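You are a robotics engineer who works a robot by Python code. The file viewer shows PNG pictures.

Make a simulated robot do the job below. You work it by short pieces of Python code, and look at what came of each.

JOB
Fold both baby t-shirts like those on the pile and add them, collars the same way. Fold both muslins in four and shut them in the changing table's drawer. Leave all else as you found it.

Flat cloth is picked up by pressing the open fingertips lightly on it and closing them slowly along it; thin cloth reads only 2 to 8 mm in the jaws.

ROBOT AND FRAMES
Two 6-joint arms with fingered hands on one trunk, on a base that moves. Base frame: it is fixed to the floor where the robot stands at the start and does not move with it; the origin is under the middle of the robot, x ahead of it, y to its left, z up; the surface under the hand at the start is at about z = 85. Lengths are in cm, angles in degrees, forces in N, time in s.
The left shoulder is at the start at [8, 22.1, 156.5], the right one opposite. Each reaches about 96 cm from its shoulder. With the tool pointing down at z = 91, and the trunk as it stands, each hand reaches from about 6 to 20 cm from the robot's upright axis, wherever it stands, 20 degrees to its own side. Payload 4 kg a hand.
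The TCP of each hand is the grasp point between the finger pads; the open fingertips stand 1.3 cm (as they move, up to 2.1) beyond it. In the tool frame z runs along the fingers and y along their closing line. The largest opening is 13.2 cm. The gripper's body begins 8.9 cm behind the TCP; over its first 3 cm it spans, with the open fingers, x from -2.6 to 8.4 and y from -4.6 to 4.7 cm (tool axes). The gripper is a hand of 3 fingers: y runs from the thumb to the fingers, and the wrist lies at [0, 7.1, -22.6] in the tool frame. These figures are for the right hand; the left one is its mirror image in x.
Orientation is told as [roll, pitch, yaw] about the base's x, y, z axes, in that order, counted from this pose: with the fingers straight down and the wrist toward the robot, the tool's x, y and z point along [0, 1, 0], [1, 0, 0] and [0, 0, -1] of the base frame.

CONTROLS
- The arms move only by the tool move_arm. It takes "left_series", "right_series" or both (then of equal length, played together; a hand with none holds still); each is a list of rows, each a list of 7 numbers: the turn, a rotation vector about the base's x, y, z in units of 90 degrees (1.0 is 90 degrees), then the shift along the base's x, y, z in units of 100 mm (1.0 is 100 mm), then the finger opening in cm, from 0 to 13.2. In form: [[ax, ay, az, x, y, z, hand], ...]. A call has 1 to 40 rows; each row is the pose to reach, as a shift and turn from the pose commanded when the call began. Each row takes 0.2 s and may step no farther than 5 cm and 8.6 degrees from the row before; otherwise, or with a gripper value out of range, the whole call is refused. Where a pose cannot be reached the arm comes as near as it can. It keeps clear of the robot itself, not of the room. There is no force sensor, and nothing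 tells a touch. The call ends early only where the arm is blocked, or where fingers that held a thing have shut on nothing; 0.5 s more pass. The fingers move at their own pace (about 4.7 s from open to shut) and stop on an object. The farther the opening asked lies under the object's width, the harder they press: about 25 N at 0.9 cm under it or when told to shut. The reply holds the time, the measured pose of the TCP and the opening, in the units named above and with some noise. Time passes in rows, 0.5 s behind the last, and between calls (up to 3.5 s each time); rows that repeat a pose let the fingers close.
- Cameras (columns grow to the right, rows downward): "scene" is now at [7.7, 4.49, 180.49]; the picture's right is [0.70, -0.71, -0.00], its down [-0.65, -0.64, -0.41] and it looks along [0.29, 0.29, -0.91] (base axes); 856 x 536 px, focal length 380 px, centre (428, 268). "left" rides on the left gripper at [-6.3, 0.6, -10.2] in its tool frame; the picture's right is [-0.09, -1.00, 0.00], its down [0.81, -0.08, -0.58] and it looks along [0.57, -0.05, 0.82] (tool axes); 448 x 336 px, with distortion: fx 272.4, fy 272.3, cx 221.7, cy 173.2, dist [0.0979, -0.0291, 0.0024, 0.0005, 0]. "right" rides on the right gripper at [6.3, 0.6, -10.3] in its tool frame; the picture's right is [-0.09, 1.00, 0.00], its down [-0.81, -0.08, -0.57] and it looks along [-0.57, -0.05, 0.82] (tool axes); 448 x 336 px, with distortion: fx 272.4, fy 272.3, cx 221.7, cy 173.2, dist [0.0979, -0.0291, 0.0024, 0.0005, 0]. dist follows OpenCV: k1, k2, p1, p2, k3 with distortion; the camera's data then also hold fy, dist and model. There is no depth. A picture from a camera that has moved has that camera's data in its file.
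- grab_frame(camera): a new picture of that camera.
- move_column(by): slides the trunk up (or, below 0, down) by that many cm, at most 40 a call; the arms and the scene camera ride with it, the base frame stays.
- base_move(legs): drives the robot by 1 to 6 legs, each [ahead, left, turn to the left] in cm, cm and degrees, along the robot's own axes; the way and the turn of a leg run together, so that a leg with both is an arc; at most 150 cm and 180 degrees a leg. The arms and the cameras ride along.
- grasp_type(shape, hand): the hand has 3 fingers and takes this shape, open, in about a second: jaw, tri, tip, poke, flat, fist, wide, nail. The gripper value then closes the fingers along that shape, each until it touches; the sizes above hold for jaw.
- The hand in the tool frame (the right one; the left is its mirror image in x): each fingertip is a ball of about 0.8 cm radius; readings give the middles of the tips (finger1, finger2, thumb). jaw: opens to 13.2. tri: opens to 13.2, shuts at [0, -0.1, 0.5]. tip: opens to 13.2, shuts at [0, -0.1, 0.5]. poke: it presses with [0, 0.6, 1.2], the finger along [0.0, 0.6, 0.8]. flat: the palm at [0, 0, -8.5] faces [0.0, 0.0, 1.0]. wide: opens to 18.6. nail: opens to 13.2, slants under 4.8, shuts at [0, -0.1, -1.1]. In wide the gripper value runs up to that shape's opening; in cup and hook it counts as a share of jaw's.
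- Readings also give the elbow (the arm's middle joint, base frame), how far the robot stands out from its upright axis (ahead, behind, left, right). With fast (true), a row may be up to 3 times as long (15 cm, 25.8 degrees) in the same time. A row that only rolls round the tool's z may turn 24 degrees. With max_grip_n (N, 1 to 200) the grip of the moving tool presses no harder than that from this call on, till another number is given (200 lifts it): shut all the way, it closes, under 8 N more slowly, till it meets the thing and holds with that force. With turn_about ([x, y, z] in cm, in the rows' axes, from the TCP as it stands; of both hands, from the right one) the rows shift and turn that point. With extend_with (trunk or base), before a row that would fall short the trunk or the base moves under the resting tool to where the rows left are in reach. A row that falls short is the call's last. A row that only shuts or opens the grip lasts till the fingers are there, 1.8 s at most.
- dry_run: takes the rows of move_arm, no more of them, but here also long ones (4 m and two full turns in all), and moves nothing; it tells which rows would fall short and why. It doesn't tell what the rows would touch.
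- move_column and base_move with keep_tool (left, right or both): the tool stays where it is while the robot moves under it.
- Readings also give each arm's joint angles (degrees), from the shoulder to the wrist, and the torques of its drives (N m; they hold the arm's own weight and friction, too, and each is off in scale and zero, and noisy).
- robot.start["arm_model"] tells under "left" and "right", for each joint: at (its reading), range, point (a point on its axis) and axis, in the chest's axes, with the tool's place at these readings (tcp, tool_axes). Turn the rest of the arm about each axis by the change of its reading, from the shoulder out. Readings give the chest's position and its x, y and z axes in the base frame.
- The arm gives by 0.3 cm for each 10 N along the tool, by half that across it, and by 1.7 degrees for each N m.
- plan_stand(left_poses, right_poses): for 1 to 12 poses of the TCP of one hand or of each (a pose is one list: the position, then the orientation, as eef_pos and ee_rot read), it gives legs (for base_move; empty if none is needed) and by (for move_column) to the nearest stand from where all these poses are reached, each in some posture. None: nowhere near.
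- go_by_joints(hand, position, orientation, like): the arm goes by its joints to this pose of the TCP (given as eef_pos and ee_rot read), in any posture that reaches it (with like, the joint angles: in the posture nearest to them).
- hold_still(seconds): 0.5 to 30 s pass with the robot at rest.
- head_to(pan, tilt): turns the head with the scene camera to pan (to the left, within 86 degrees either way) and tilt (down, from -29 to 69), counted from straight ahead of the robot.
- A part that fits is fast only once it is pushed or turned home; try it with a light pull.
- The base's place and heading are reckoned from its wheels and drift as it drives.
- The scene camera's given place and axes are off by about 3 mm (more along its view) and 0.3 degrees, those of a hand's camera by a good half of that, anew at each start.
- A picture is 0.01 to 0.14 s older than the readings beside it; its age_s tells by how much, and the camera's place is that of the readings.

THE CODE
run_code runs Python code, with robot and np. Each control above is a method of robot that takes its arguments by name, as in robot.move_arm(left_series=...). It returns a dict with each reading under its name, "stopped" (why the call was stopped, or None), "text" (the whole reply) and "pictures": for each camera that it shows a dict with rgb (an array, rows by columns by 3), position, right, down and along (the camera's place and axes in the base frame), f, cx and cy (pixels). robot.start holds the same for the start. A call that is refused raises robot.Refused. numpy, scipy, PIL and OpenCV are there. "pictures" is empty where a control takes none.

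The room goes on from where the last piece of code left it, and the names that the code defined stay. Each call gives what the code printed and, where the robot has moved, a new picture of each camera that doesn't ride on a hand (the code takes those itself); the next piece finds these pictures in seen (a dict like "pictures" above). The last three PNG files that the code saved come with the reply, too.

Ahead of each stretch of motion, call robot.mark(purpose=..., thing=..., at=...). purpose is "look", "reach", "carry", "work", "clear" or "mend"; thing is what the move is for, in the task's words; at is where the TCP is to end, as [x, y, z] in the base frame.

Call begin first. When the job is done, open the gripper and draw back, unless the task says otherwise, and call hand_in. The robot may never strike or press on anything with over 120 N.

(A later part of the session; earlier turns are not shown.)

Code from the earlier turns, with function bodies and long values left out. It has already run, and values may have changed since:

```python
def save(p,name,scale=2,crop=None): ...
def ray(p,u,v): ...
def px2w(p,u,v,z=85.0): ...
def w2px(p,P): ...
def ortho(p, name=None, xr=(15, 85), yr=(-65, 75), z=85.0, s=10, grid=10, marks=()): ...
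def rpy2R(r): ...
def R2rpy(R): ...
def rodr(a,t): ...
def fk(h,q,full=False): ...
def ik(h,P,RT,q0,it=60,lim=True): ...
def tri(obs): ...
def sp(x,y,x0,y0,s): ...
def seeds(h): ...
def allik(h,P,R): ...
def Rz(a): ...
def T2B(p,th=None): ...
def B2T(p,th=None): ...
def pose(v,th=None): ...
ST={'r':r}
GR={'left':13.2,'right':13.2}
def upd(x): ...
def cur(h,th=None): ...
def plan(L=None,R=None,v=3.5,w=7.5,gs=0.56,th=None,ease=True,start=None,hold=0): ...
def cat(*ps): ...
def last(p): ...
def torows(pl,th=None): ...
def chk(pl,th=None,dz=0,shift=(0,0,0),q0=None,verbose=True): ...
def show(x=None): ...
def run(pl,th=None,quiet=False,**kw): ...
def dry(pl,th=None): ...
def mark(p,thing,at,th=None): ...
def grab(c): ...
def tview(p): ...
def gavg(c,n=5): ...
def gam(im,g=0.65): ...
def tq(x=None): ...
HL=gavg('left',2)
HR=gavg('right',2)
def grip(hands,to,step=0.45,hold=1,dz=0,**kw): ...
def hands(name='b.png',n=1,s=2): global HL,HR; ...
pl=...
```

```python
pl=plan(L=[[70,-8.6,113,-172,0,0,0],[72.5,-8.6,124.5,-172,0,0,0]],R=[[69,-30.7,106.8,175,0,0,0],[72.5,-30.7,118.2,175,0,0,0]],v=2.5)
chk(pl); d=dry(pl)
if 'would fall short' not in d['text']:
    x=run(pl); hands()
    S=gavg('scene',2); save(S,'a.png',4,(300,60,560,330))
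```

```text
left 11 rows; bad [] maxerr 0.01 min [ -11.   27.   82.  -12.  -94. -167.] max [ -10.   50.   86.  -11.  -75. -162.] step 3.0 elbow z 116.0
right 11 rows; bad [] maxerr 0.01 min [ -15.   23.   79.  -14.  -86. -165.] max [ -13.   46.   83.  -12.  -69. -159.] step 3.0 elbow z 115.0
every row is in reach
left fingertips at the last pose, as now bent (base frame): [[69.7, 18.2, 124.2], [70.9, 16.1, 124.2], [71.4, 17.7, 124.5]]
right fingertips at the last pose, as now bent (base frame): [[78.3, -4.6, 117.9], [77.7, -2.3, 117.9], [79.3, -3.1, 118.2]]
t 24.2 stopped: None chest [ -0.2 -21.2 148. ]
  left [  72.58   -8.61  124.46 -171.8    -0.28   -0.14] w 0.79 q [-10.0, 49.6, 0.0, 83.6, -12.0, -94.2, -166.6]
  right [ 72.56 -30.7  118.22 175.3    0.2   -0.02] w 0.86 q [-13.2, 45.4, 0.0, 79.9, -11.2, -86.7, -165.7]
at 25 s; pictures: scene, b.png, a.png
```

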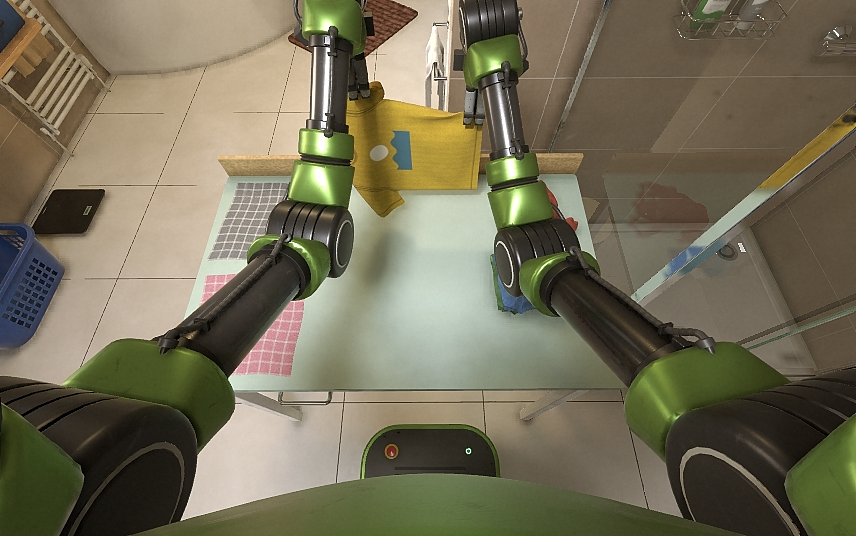

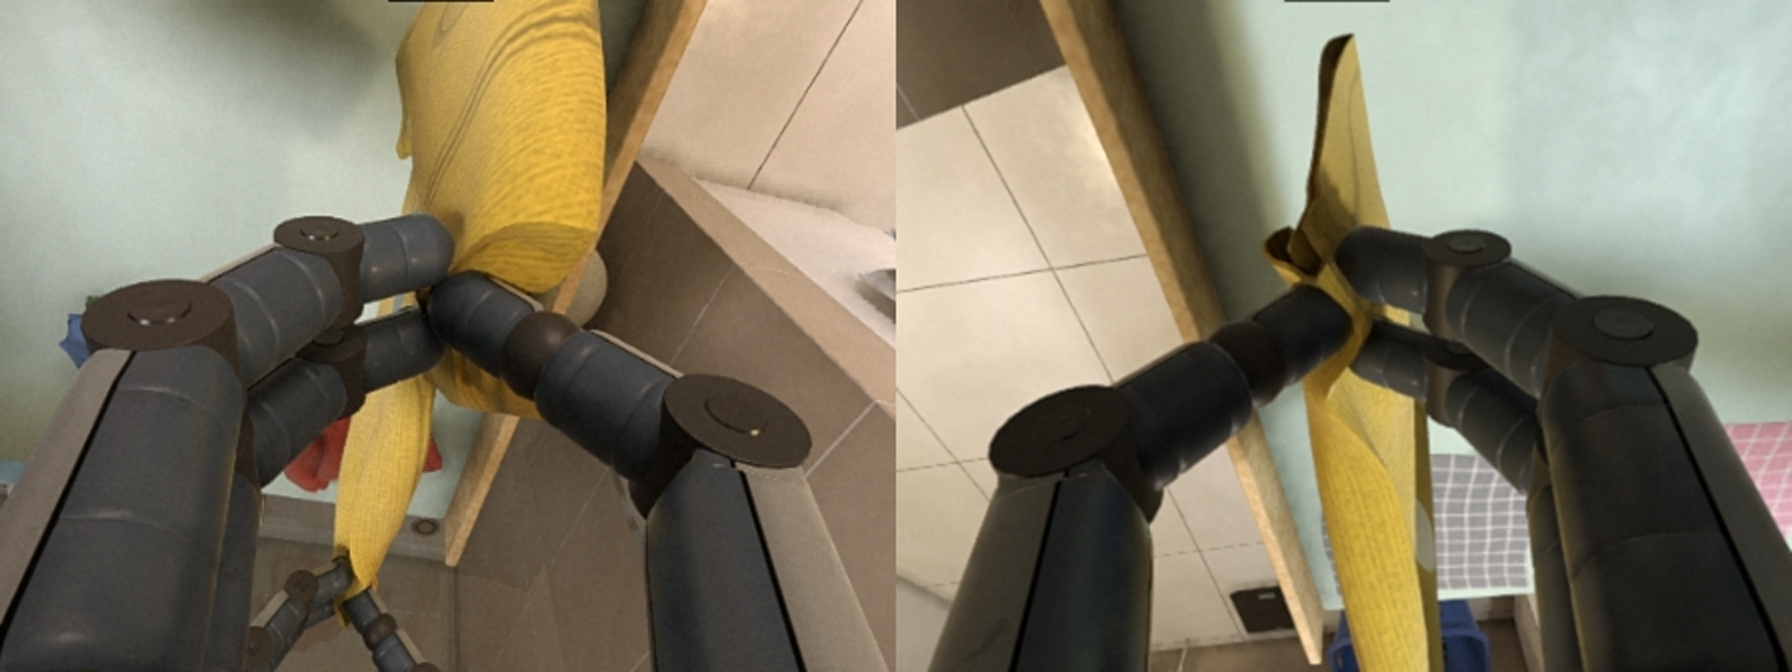

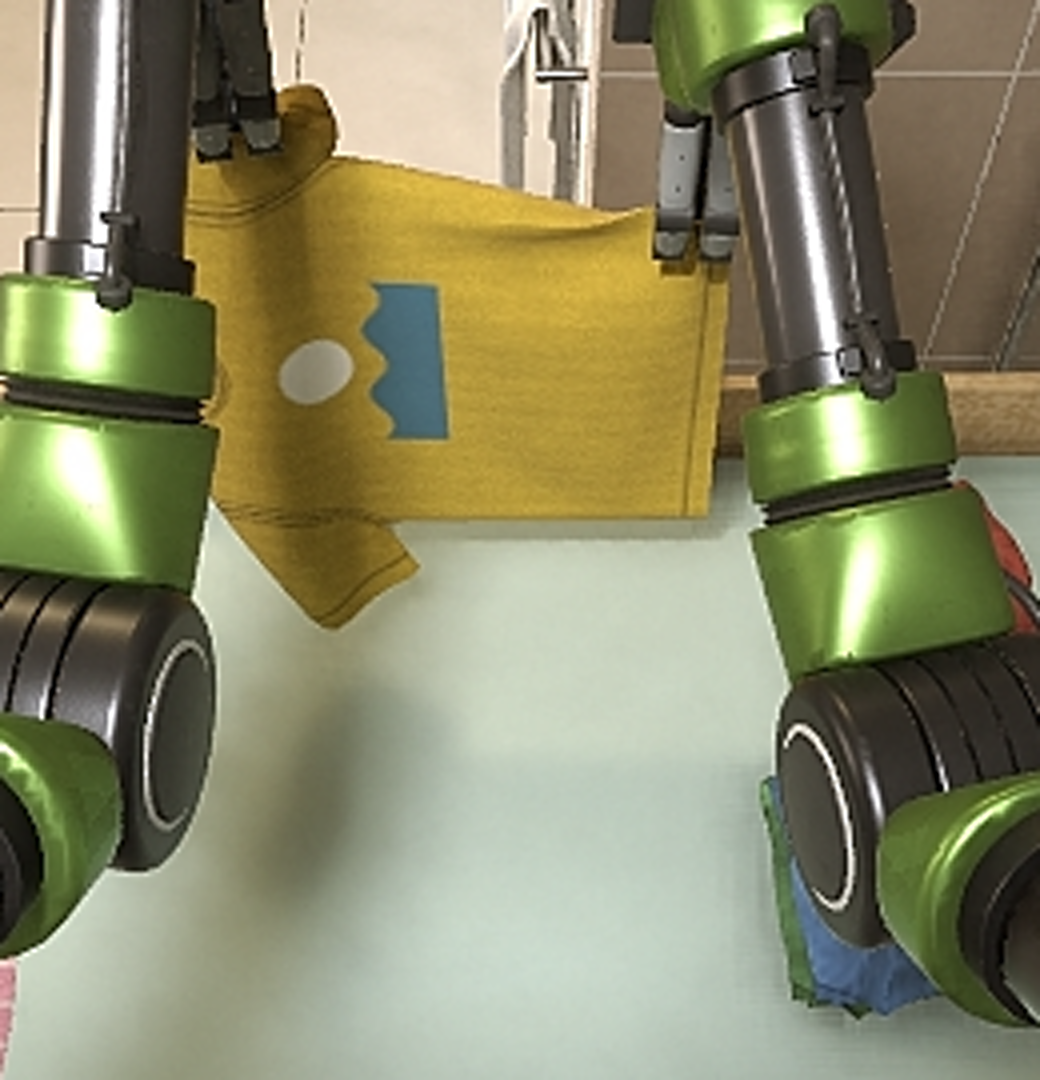

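```python
def onplane(p,u,v,axis,val):
    d=ray(p,u,v); o=np.array(p['position']); return o+d*(val-o[axis])/d[axis]
for n,(a,b) in dict(tip=(330,628),cuff=(418,568),hem=(708,516),armpit=(395,521),armtop=(333,157)).items():
    print(n,[onplane(S,*sp(a,b,300,60,4),0,uu).round(1) for uu in(70,72,74)])
print(tri([(S,*sp(708,516,300,60,4)),(HR,*sp(1352-896,36,0,0,2))]))
print(tri([(S,*sp(330,628,300,60,4)),(HL,*sp(400,155,0,0,2))]))
print(tri([(S,*sp(418,568,300,60,4)),(HL,*sp(400,155,0,0,2))]))
```

```text
tip [array([70. , -9.2, 87.4]), array([72. , -8.8, 84.6]), array([74. , -8.5, 81.8])]
cuff [array([ 70. , -15.6,  93.9]), array([ 72. , -15.4,  91.4]), array([ 74. , -15.2,  88.8])]
hem [array([ 70. , -33.7,  98.9]), array([ 72. , -34.1,  96.5]), array([ 74. , -34.5,  94.1])]
armpit [array([ 70. , -14.4,  98.6]), array([ 72. , -14.2,  96.2]), array([ 74. , -14. ,  93.8])]
armtop [array([ 70. , -13.4, 124.7]), array([ 72. , -13.1, 123.1]), array([ 74. , -12.8, 121.5])]
(array([ 71.34304672, -33.7883756 ,  97.36711886]), [array([-0.6, -0.2]), array([ 0.2, -1.9])])
(array([ 69.19466312, -12.29965546,  91.48574096]), [array([ 9.9, -6.6]), array([ -6.9, -21.8])])
(array([ 70.90509027, -15.16565914,  92.4854292 ]), [array([-1.2,  0.7]), array([0.6, 2.6])])
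at 25 s; pictures: none, as the robot has not moved
```

```python
D=[(2,-2.6),(-3,-5.6),(-9.5,-10.3),(-18,-18),(-25,-25),(-29,-29.5)]
L=[[72.5+a,-8.6,124.5+b,-172,0,0,0] for a,b in D]; R=[[72.5+a,-30.7,118.2+b,175,0,0,0] for a,b in D]
L[3][0]-=1; L[3][2]-=.1; L[4][0]-=2.5; L[4][2]-=.6; L[5][0]-=4.2; L[5][2]-=1.6
pl=plan(L=L,R=R,v=2.2)
chk(pl); d=dry(pl)
if 'would fall short' not in d['text']:
    x=run(pl); hands()
    S=gavg('scene',2); ortho(S,'a.png',xr=(22,88),yr=(-60,20),z=85.3,s=14,grid=5)
```

```text
left 24 rows; bad [] maxerr 0.01 min [ -22.  -17.   77.  -20.  -93. -166.] max [  -9.   50.  122.  -11.  -70. -149.] step 5.0 elbow z 110.0
right 24 rows; bad [] maxerr 0.00 min [ -25.   -9.   72.  -21.  -84. -165.] max [ -13.   47.  108.  -11.  -63. -147.] step 5.0 elbow z 110.0
every row is in reach
left fingertips at the last pose, as now bent (base frame): [[38.6, 6.5, 93.2], [39.7, 4.4, 93.2], [40.2, 6.0, 93.5]]
right fingertips at the last pose, as now bent (base frame): [[51.1, -14.8, 88.4], [50.5, -12.5, 88.4], [52.1, -13.3, 88.7]]
t 30.2 stopped: None chest [ -0.7 -21.2 148. ]
  left [  39.18   -8.57   93.46 -172.3     0.32   -0.16] w 0.79 q [-22.3, -16.6, 0.0, 121.5, -20.1, -70.5, -148.9]
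  right [ 43.5  -30.69  88.76 174.8   -0.31  -0.07] w 0.83 q [-24.8, -9.3, 0.0, 107.2, -21.0, -63.1, -146.6]
at 30 s; pictures: scene, b.png, a.png
```

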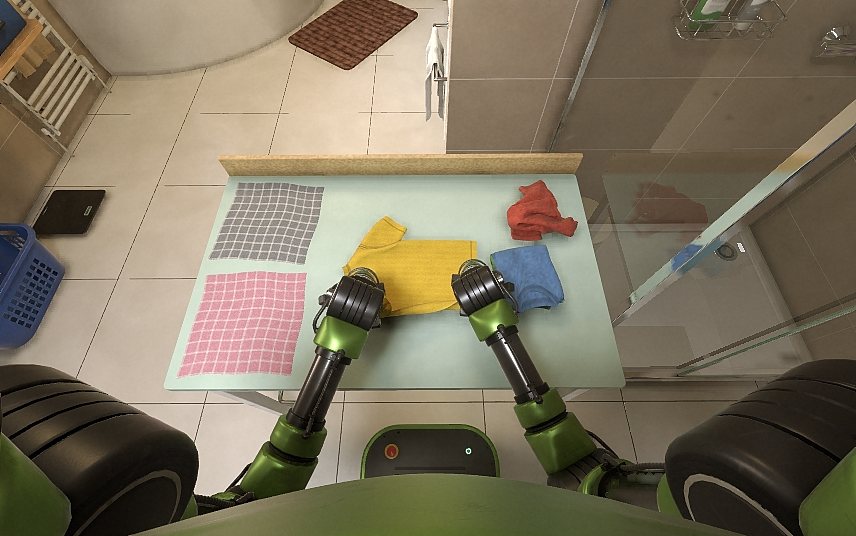

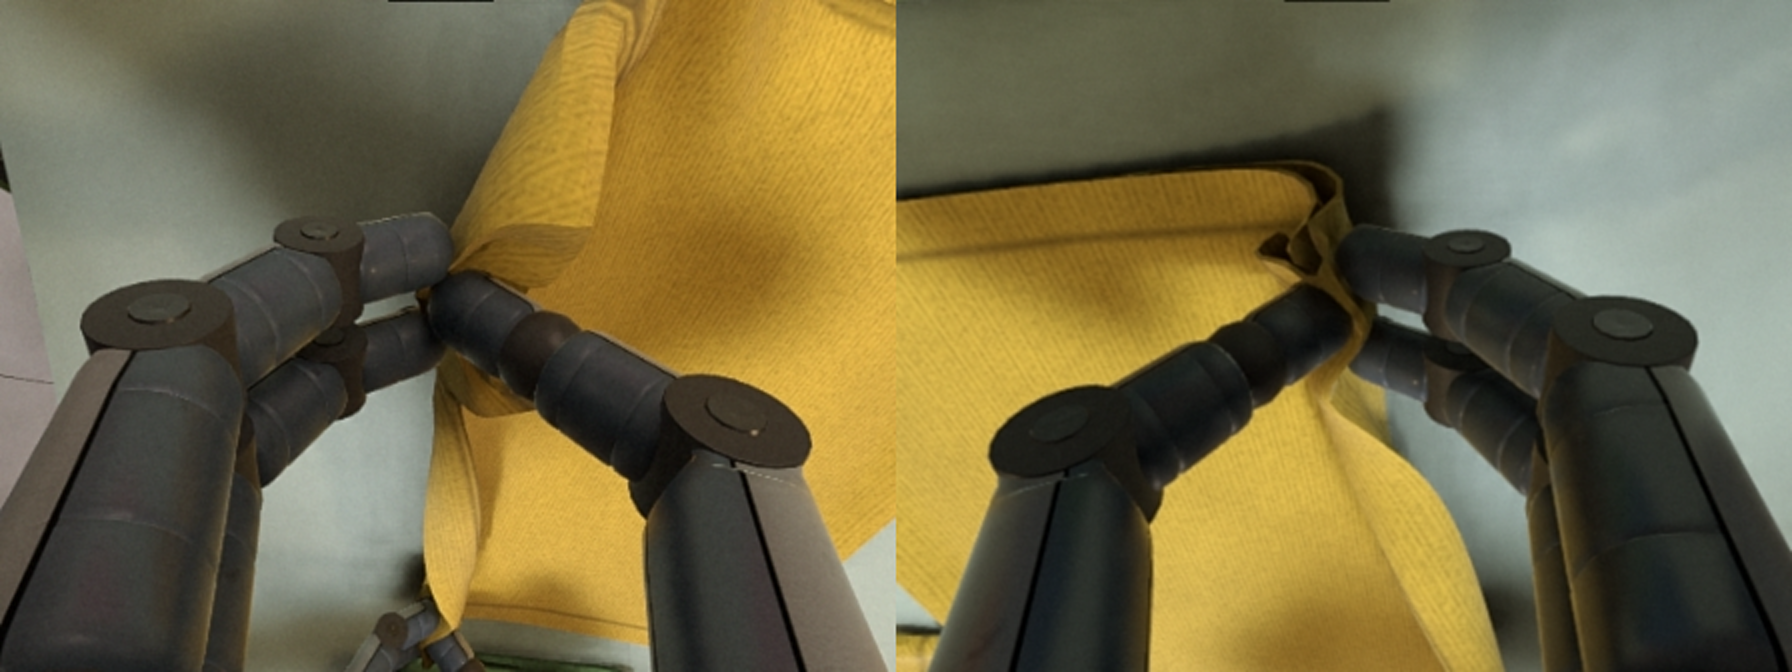

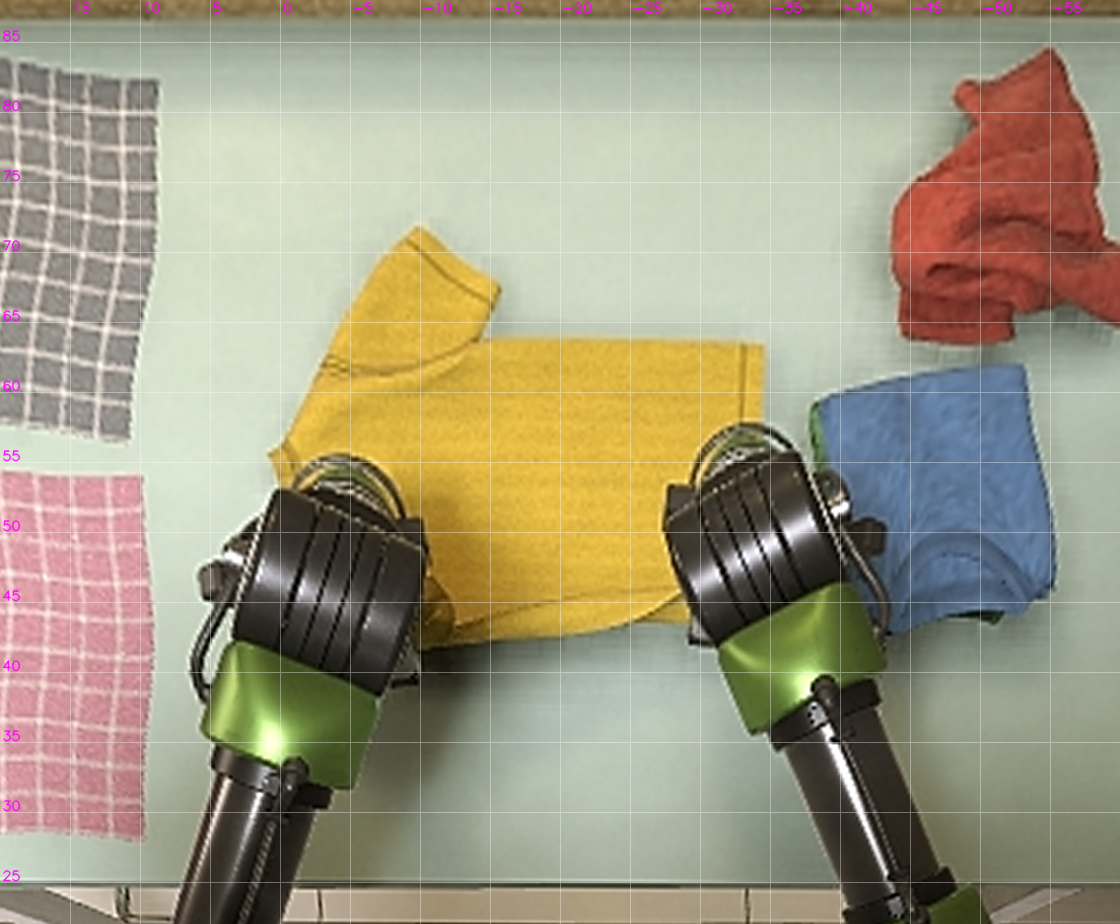

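```python
mark('work','fold the yellow baby t-shirt: near side in',[47.8,-8.8,87.6])
pl=plan(L=[[43,-8.7,93,-172,0,0,0],[46.6,-8.8,90.3,-172,0,0,0],[47.8,-8.8,87.6,-172,0,0,0]],
        R=[[43.2,-30.7,88.4,175,0,0,0],[43.2,-30.7,87.7,175,0,0,0],[43.3,-30.7,87.1,175,0,0,0]],v=1.6)
x=run(pl); tq(); hands()
```

```text
t 32.3 stopped: None chest [ -0.6 -21.2 148. ]
  left [  47.89   -8.81   87.64 -171.9    -0.4    -0.06] w 0.79 q [-17.4, -5.0, 0.0, 101.1, -19.1, -60.1, -149.9]
  right [ 43.27 -30.73  87.14 174.8    0.2   -0.02] w 0.83 q [-24.8, -9.5, 0.0, 104.8, -21.2, -61.1, -145.7]
    left tq [0.72, 6.84, 0.32, 9.98, -0.35, 0.65, 0.08] tips [[-1.19, 0.78, 0.26], [1.18, 0.67, 0.3], [0.09, -0.51, 0.01]]
    right tq [-0.08, 4.94, -0.49, 8.17, -0.3, 0.48, -0.02] tips [[1.23, 0.7, 0.27], [-1.11, 0.68, 0.33], [0.02, -0.58, 0.05]]
at 32 s; pictures: scene, b.png
```

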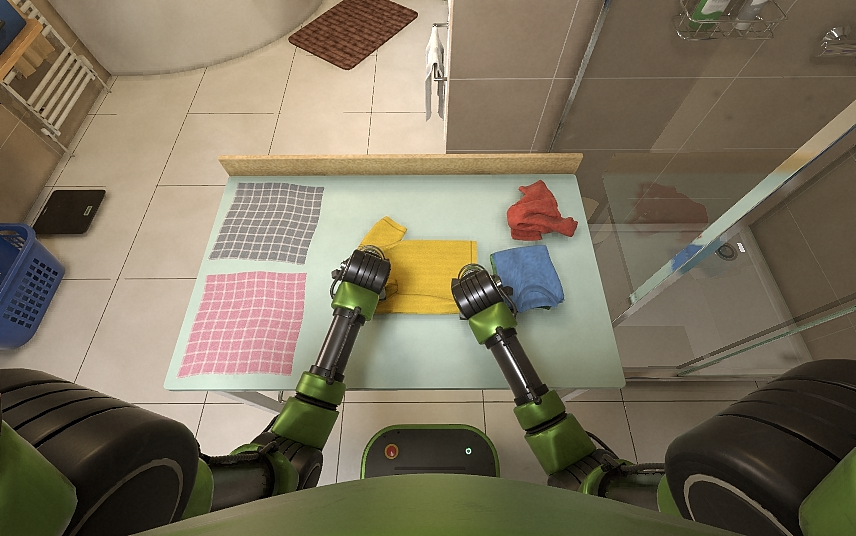

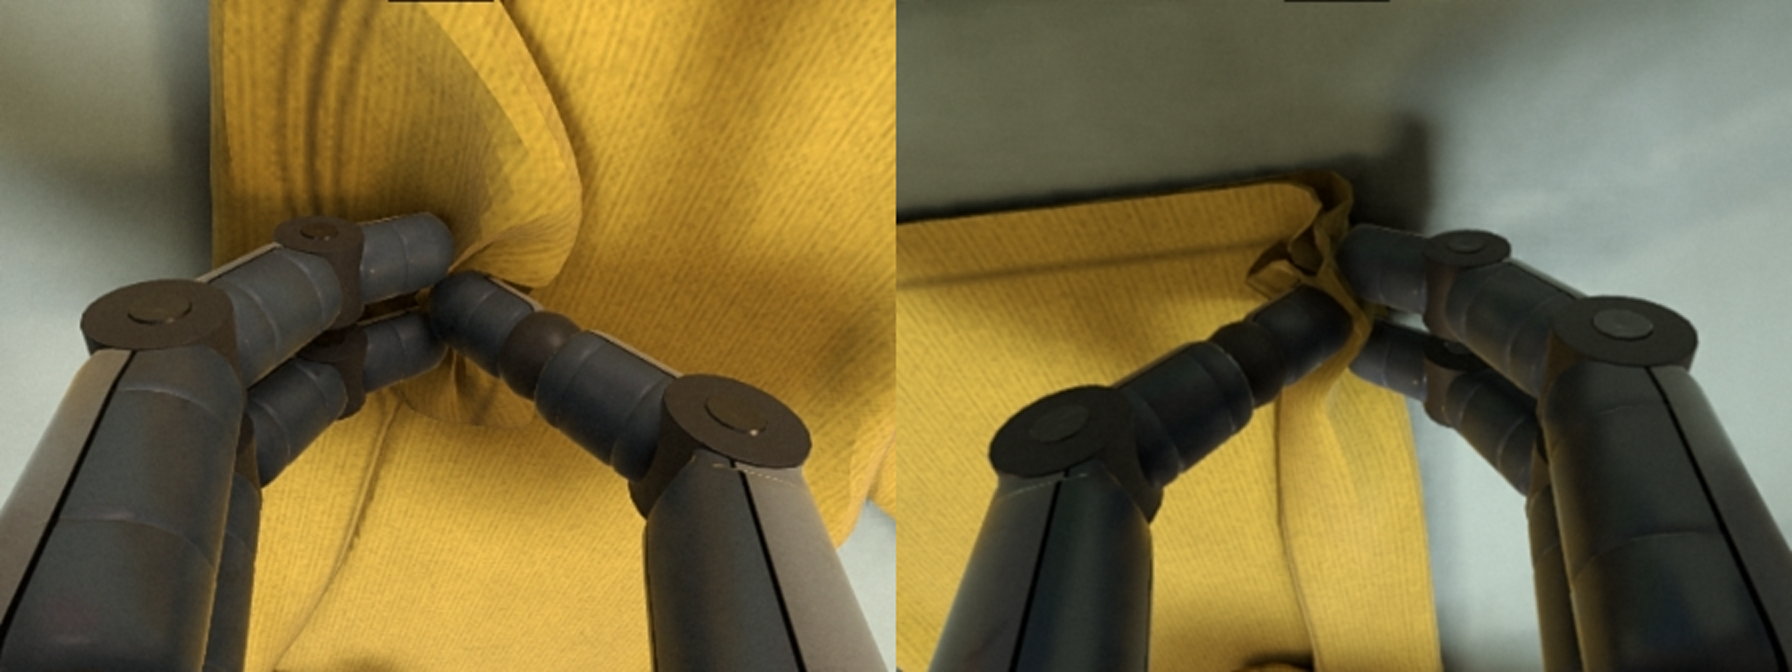

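```python
def hp(side,x,y,z,s=2):
    p=HL if side=='l' else HR
    return px2w(p,*sp(x-(448*s if side=='r' else 0),y,0,0,s),z).round(1)
print([hp('l',211,y,85.8) for y in(10,120,250)])
print([hp('r',x,y,85.8) for x,y in((1415,420),(1425,520),(1440,660),(1345,180))])
print('flap edge',[hp('r',x,y,85.9) for x,y in((1278,420),(1280,520),(1315,650))],[hp('l',x,y,85.9) for x,y in((398,408),(355,535),(290,650))])
S=gavg('scene',2); ortho(S,'a.png',xr=(35,78),yr=(-45,10),z=85.6,s=20,grid=5)
```

```text
[array([42.4, -4.5, 85.8]), array([42.4, -6.5, 85.8]), array([42.3, -9.5, 85.8])]
[array([ 42. , -26.1,  85.8]), array([ 42.1, -21.6,  85.8]), array([ 42.4, -12.7,  85.8]), array([ 42.7, -33.2,  85.8])]
flap edge [array([ 45.8, -26.9,  85.9]), array([ 46.8, -22.7,  85.9]), array([ 47.3, -14.6,  85.9])] [array([ 47.6, -13.3,  85.9]), array([ 47.2, -19.4,  85.9]), array([ 45.7, -27.4,  85.9])]
at 32 s; pictures: a.png
```

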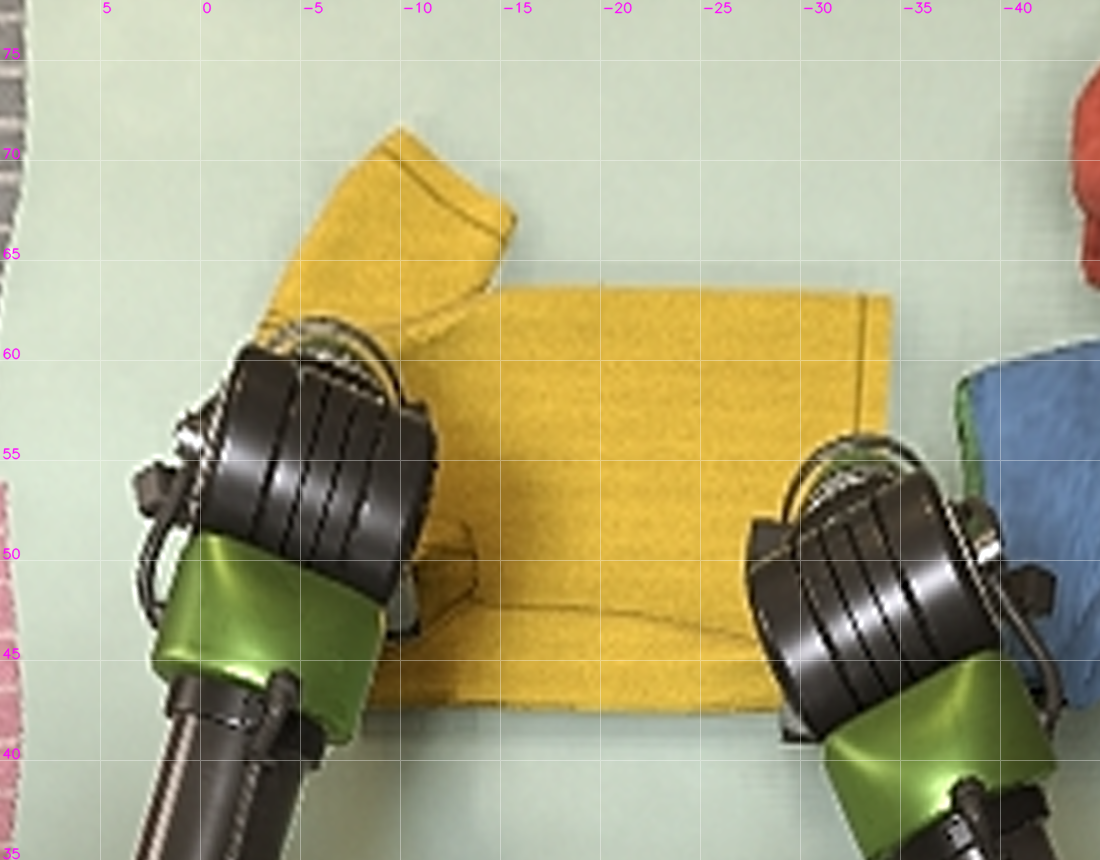

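```python
mark('clear','yellow baby t-shirt',[50,-8.8,88])
pl=plan(L=[[50.0,-8.8,87.8,-172,0,0,4.5]],R=[[45.2,-30.7,87.2,175,0,0,4.3]],v=1,ease=False)
x=run(pl); hands()
```

```text
t 34.7 stopped: None chest [ -0.6 -21.2 148. ]
  left [  49.99   -8.85   87.77 -171.8     0.11   -0.08] w 4.46 q [-16.4, -1.7, 0.0, 98.0, -18.1, -60.4, -151.3]
  right [ 45.22 -30.69  87.14 175.3   -0.21  -0.08] w 4.14 q [-23.5, -7.0, 0.0, 102.4, -20.3, -60.1, -147.5]
at 35 s; pictures: scene, b.png
```

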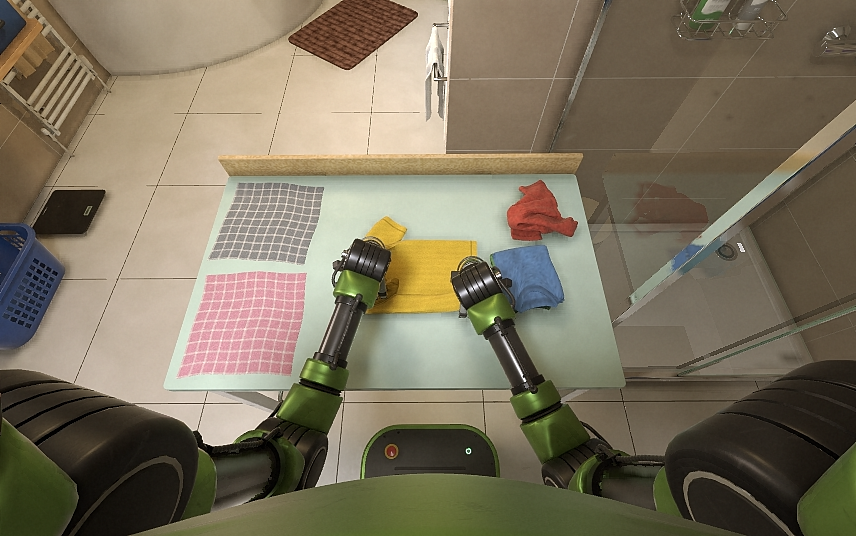

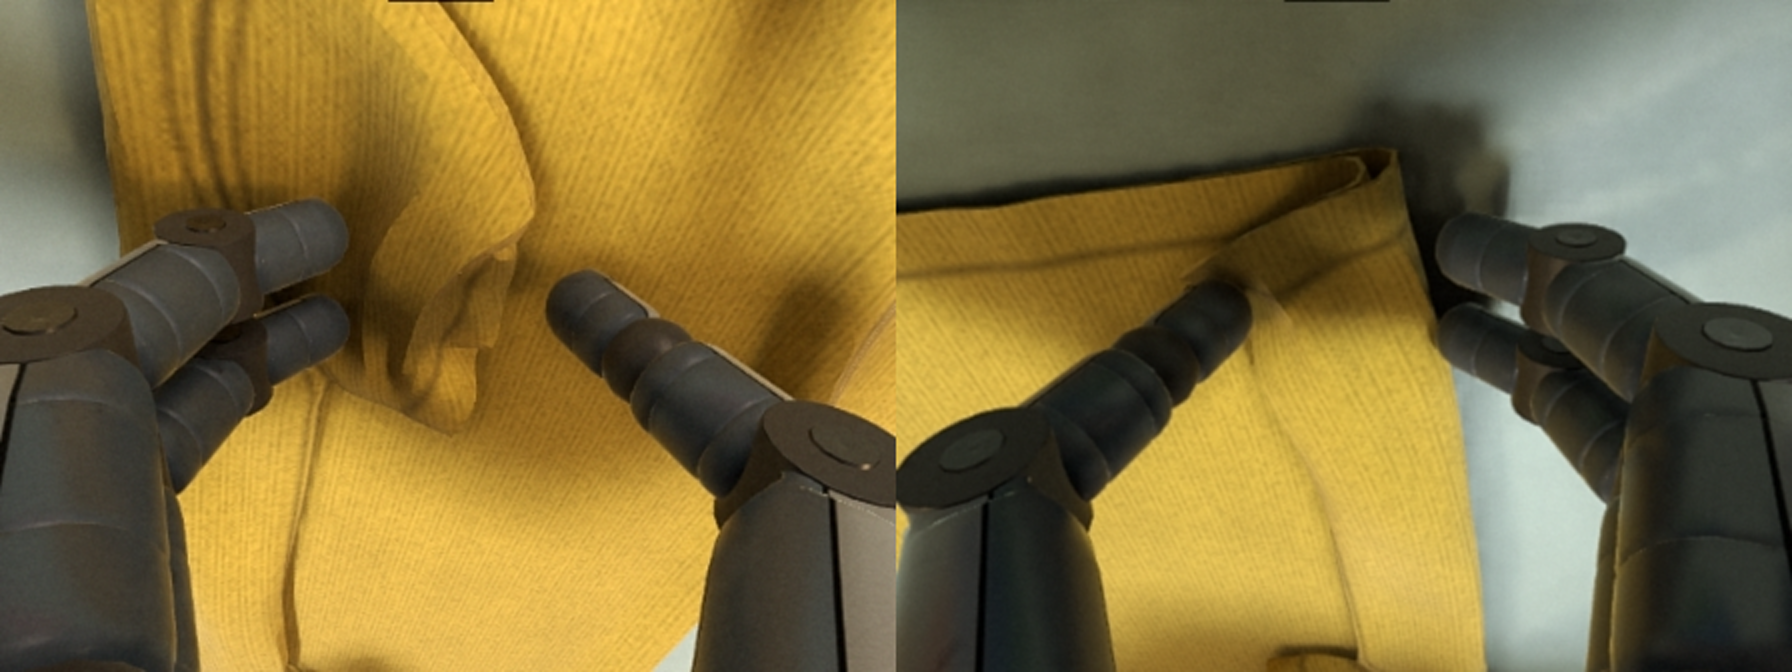

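```python
HL=gavg('left',5); HR=gavg('right',5)
save(gam(HL['rgb'],.7),'a.png',6,(130,50,320,240))
save(gam(HR['rgb'],.7),'b.png',6,(150,290,330,336))
print([hp('l',x,y,86.2) for x,y in((533,205),(515,260),(498,345),(475,400),(455,433),(370,290),(415,200),(430,330))])
```

```text
[array([51.4, -6.5, 86.2]), array([51.5, -7.9, 86.2]), array([ 51.8, -10.4,  86.2]), array([ 51.7, -12.4,  86.2]), array([ 51.5, -13.8,  86.2]), array([48.2, -9.5, 86.2]), array([48.8, -7. , 86.2]), array([ 49.9, -10.3,  86.2])]
at 35 s; pictures: a.png, b.png
```

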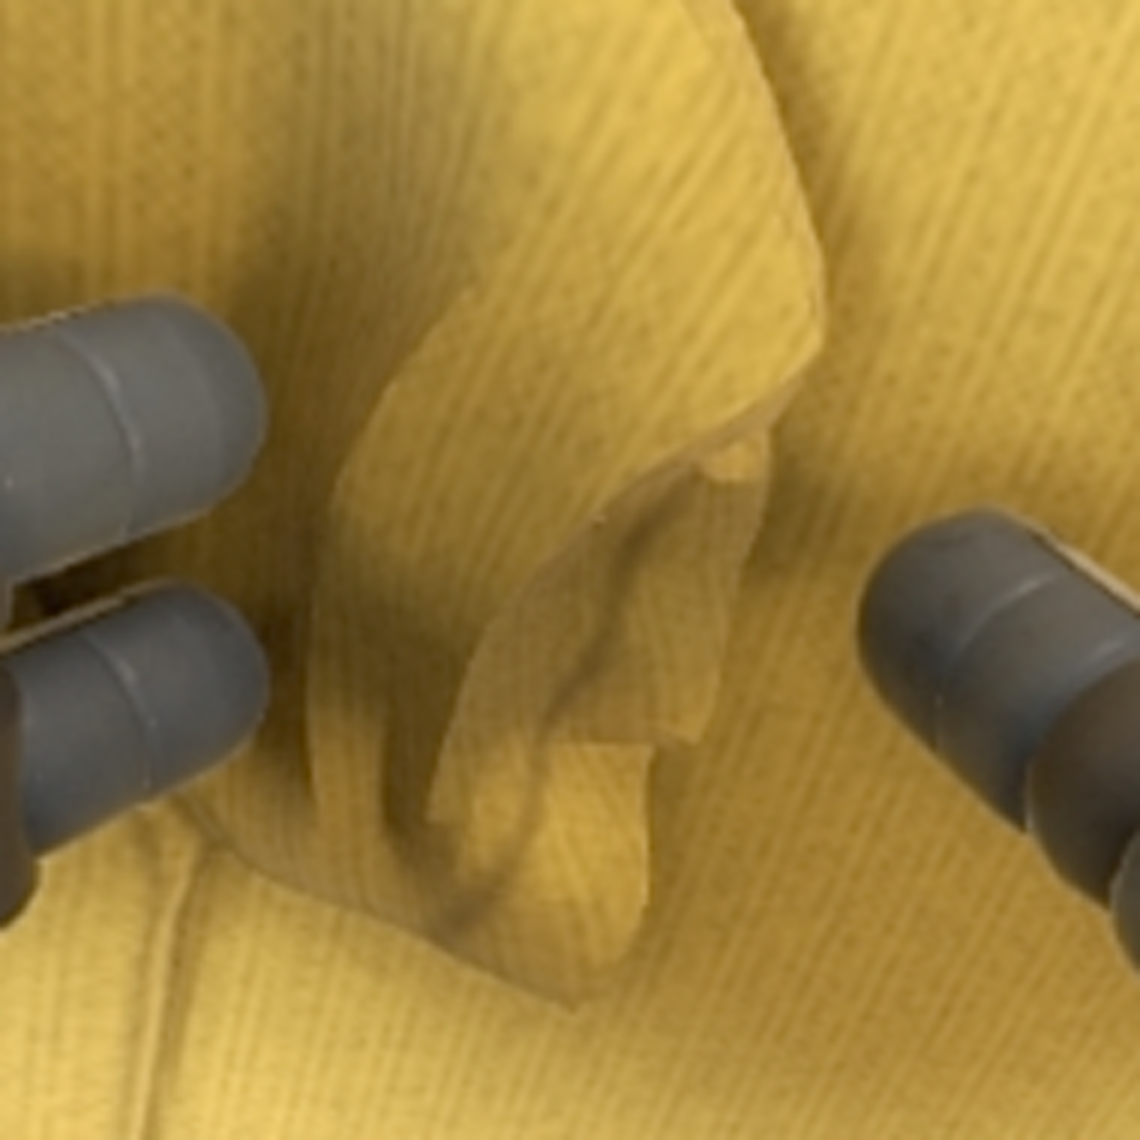

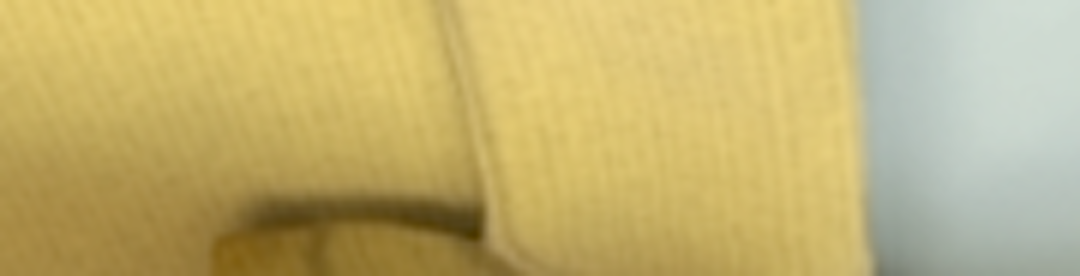

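```python
mark('reach','yellow baby t-shirt: far side',[61.2,-32,86.2])
p1=plan(L=[[51,-8.9,91,-172,0,0,4.5],[64,-9.7,90.8,-172,0,0,3.2],[67.7,-9.8,87.3,-172,0,0,3.2]],
        R=[[46,-30.8,90.2,175,0,0,4.2],[58,-31.8,90,175,0,0,2.6],[61.2,-32,87.2,175,0,0,2.5]],v=3)
p2=plan(L=[[67.7,-9.8,86.2,-172,0,0,3.2]],R=[[61.2,-32,86.2,175,0,0,2.5]],v=.6,start=last(p1),ease=False)
x=run(cat(p1,p2)); tq(); hands()
```

```text
t 37.3 stopped: None chest [ -0.7 -21.2 148. ]
  left [  67.7    -9.77   86.56 -172.3    -0.17    0.48] w 3.28 q [-11.7, 27.7, 0.0, 56.2, -17.0, -46.6, -152.5]
  right [ 61.18 -31.99  86.52 174.9    0.01   0.1 ] w 2.63 q [-14.7, 16.6, 0.0, 73.0, -15.8, -52.3, -155.1]
    left tq [0.3, 12.84, 0.38, 5.97, -0.05, 0.23, 0.15] tips [[-1.21, 2.3, 0.49], [1.25, 2.36, 0.5], [-0.01, -2.54, 0.44]]
    right tq [0.38, 11.45, -0.54, 6.27, 0.1, 0.37, 0.04] tips [[1.19, 2.04, 0.42], [-1.23, 2.01, 0.51], [-0.08, -2.23, 0.41]]
at 37 s; pictures: scene, b.png
```

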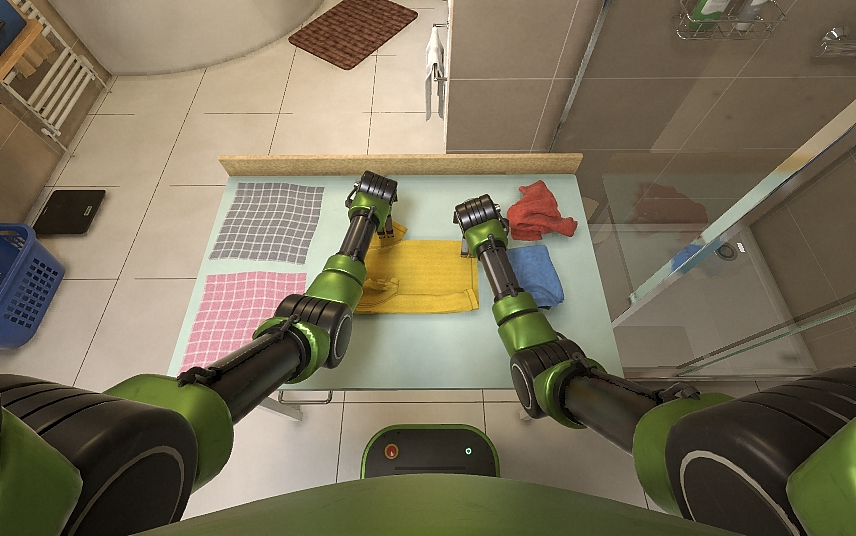

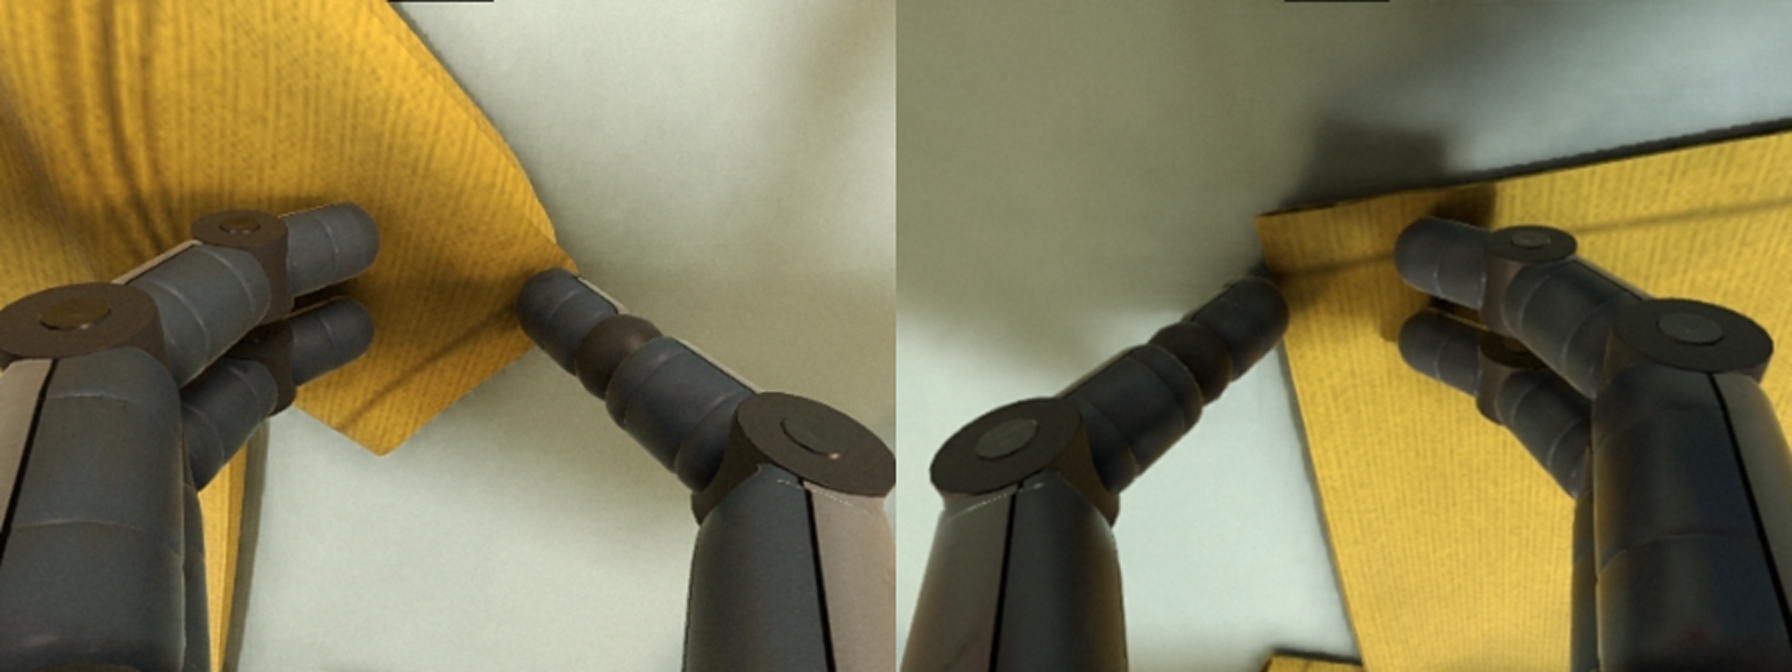

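```python
def close(shifts,step=0.4,hold=1,dz=0,**kw):
    # shifts: hand -> (du,dv) in the table frame, made while the fingers close
    n=max(int(np.ceil(GR[h]/step)) for h in shifts); a={}
    for h,sh in shifts.items():
        f=np.linspace(0,1,n+1)[1:]; B=T2B([sh[0],sh[1],dz])/10
        rows=[[0,0,0]+[float(z) for z in B*t]+[float(GR[h]*(1-t))] for t in f]; a[h+'_series']=rows+[rows[-1]]*hold
    x=upd(robot.move_arm(**a,**kw))
    for h in shifts: GR[h]=0
    show(x); return x
x=close(dict(left=(-1.6,0),right=(-1.1,0))); tq(); hands()
```

```text
t 39.5 stopped: None chest [ -0.5 -21.2 148. ]
  left [  66.17   -9.79   86.34 -172.4    -0.05    0.4 ] w 0.86 q [-12.1, 24.5, 0.0, 61.1, -16.8, -48.4, -152.8]
  right [ 60.1  -31.99  86.3  174.9    0.    -0.  ] w 0.97 q [-15.0, 14.5, 0.0, 75.7, -15.9, -52.9, -154.9]
    left tq [0.21, 12.78, 0.37, 7.65, -0.14, -0.15, 0.08] tips [[-1.22, 0.68, 0.35], [1.13, 0.63, 0.3], [0.02, -0.4, -0.02]]
    right tq [-0.96, 12.22, 0.04, 7.4, -0.22, 0.02, -0.03] tips [[1.19, 0.72, 0.2], [-1.24, 0.7, 0.18], [0.0, -0.44, 0.12]]
at 40 s; pictures: scene, b.png
```

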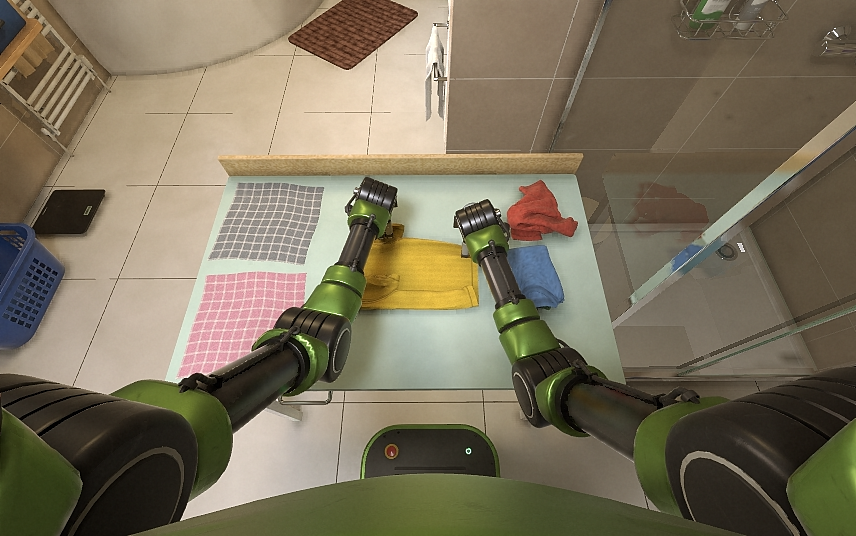

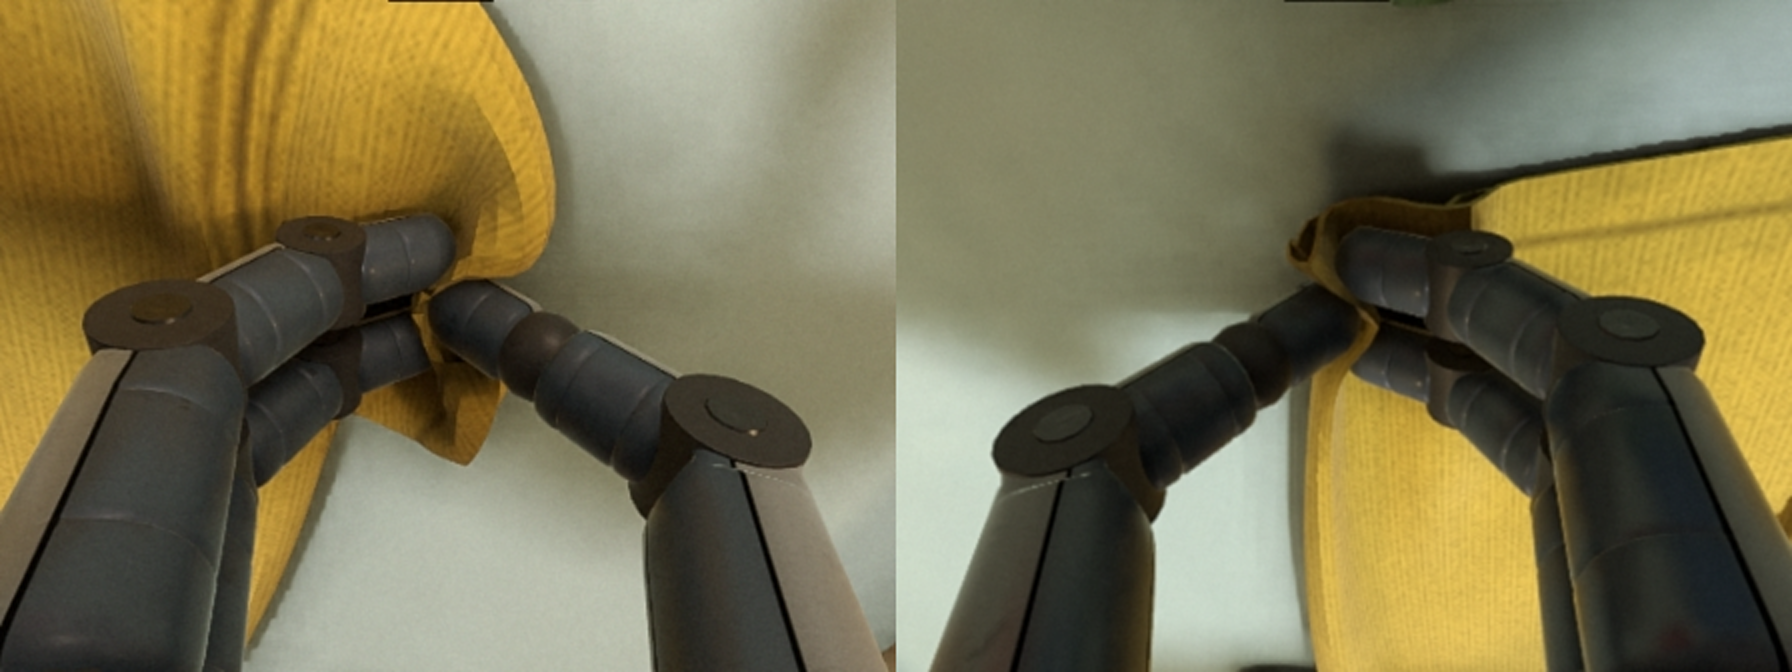

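```python
mark('work','fold the yellow baby t-shirt: far side in',[50.3,-9.8,89.3])
pl=plan(L=[[65.3,-9.8,90,-172,0,0,0],[60.3,-9.9,94,-172,0,0,0],[54.5,-9.9,93.2,-172,0,0,0],[50.3,-9.9,89.4,-172,0,0,0]],
        R=[[60,-32,87.8,175,0,0,0],[58.6,-31.9,89.2,175,0,0,0],[57.1,-31.9,89,175,0,0,0],[56,-31.9,88.0,175,0,0,0]],v=1.8)
x=run(pl); hands()
S=gavg('scene',2); ortho(S,'a.png',xr=(35,78),yr=(-45,10),z=85.8,s=20,grid=5)
```

```text
t 42.8 stopped: None chest [ -0.5 -21.2 148. ]
  left [  50.16   -9.85   89.23 -171.8     0.21   -0.07] w 0.83 q [-17.8, -1.0, 0.0, 99.7, -18.7, -63.2, -150.6]
  right [ 55.95 -31.93  87.85 174.9    0.1   -0.01] w 0.65 q [-16.5, 8.0, 0.0, 86.9, -16.0, -57.9, -154.7]
at 44 s; pictures: scene, b.png, a.png
```

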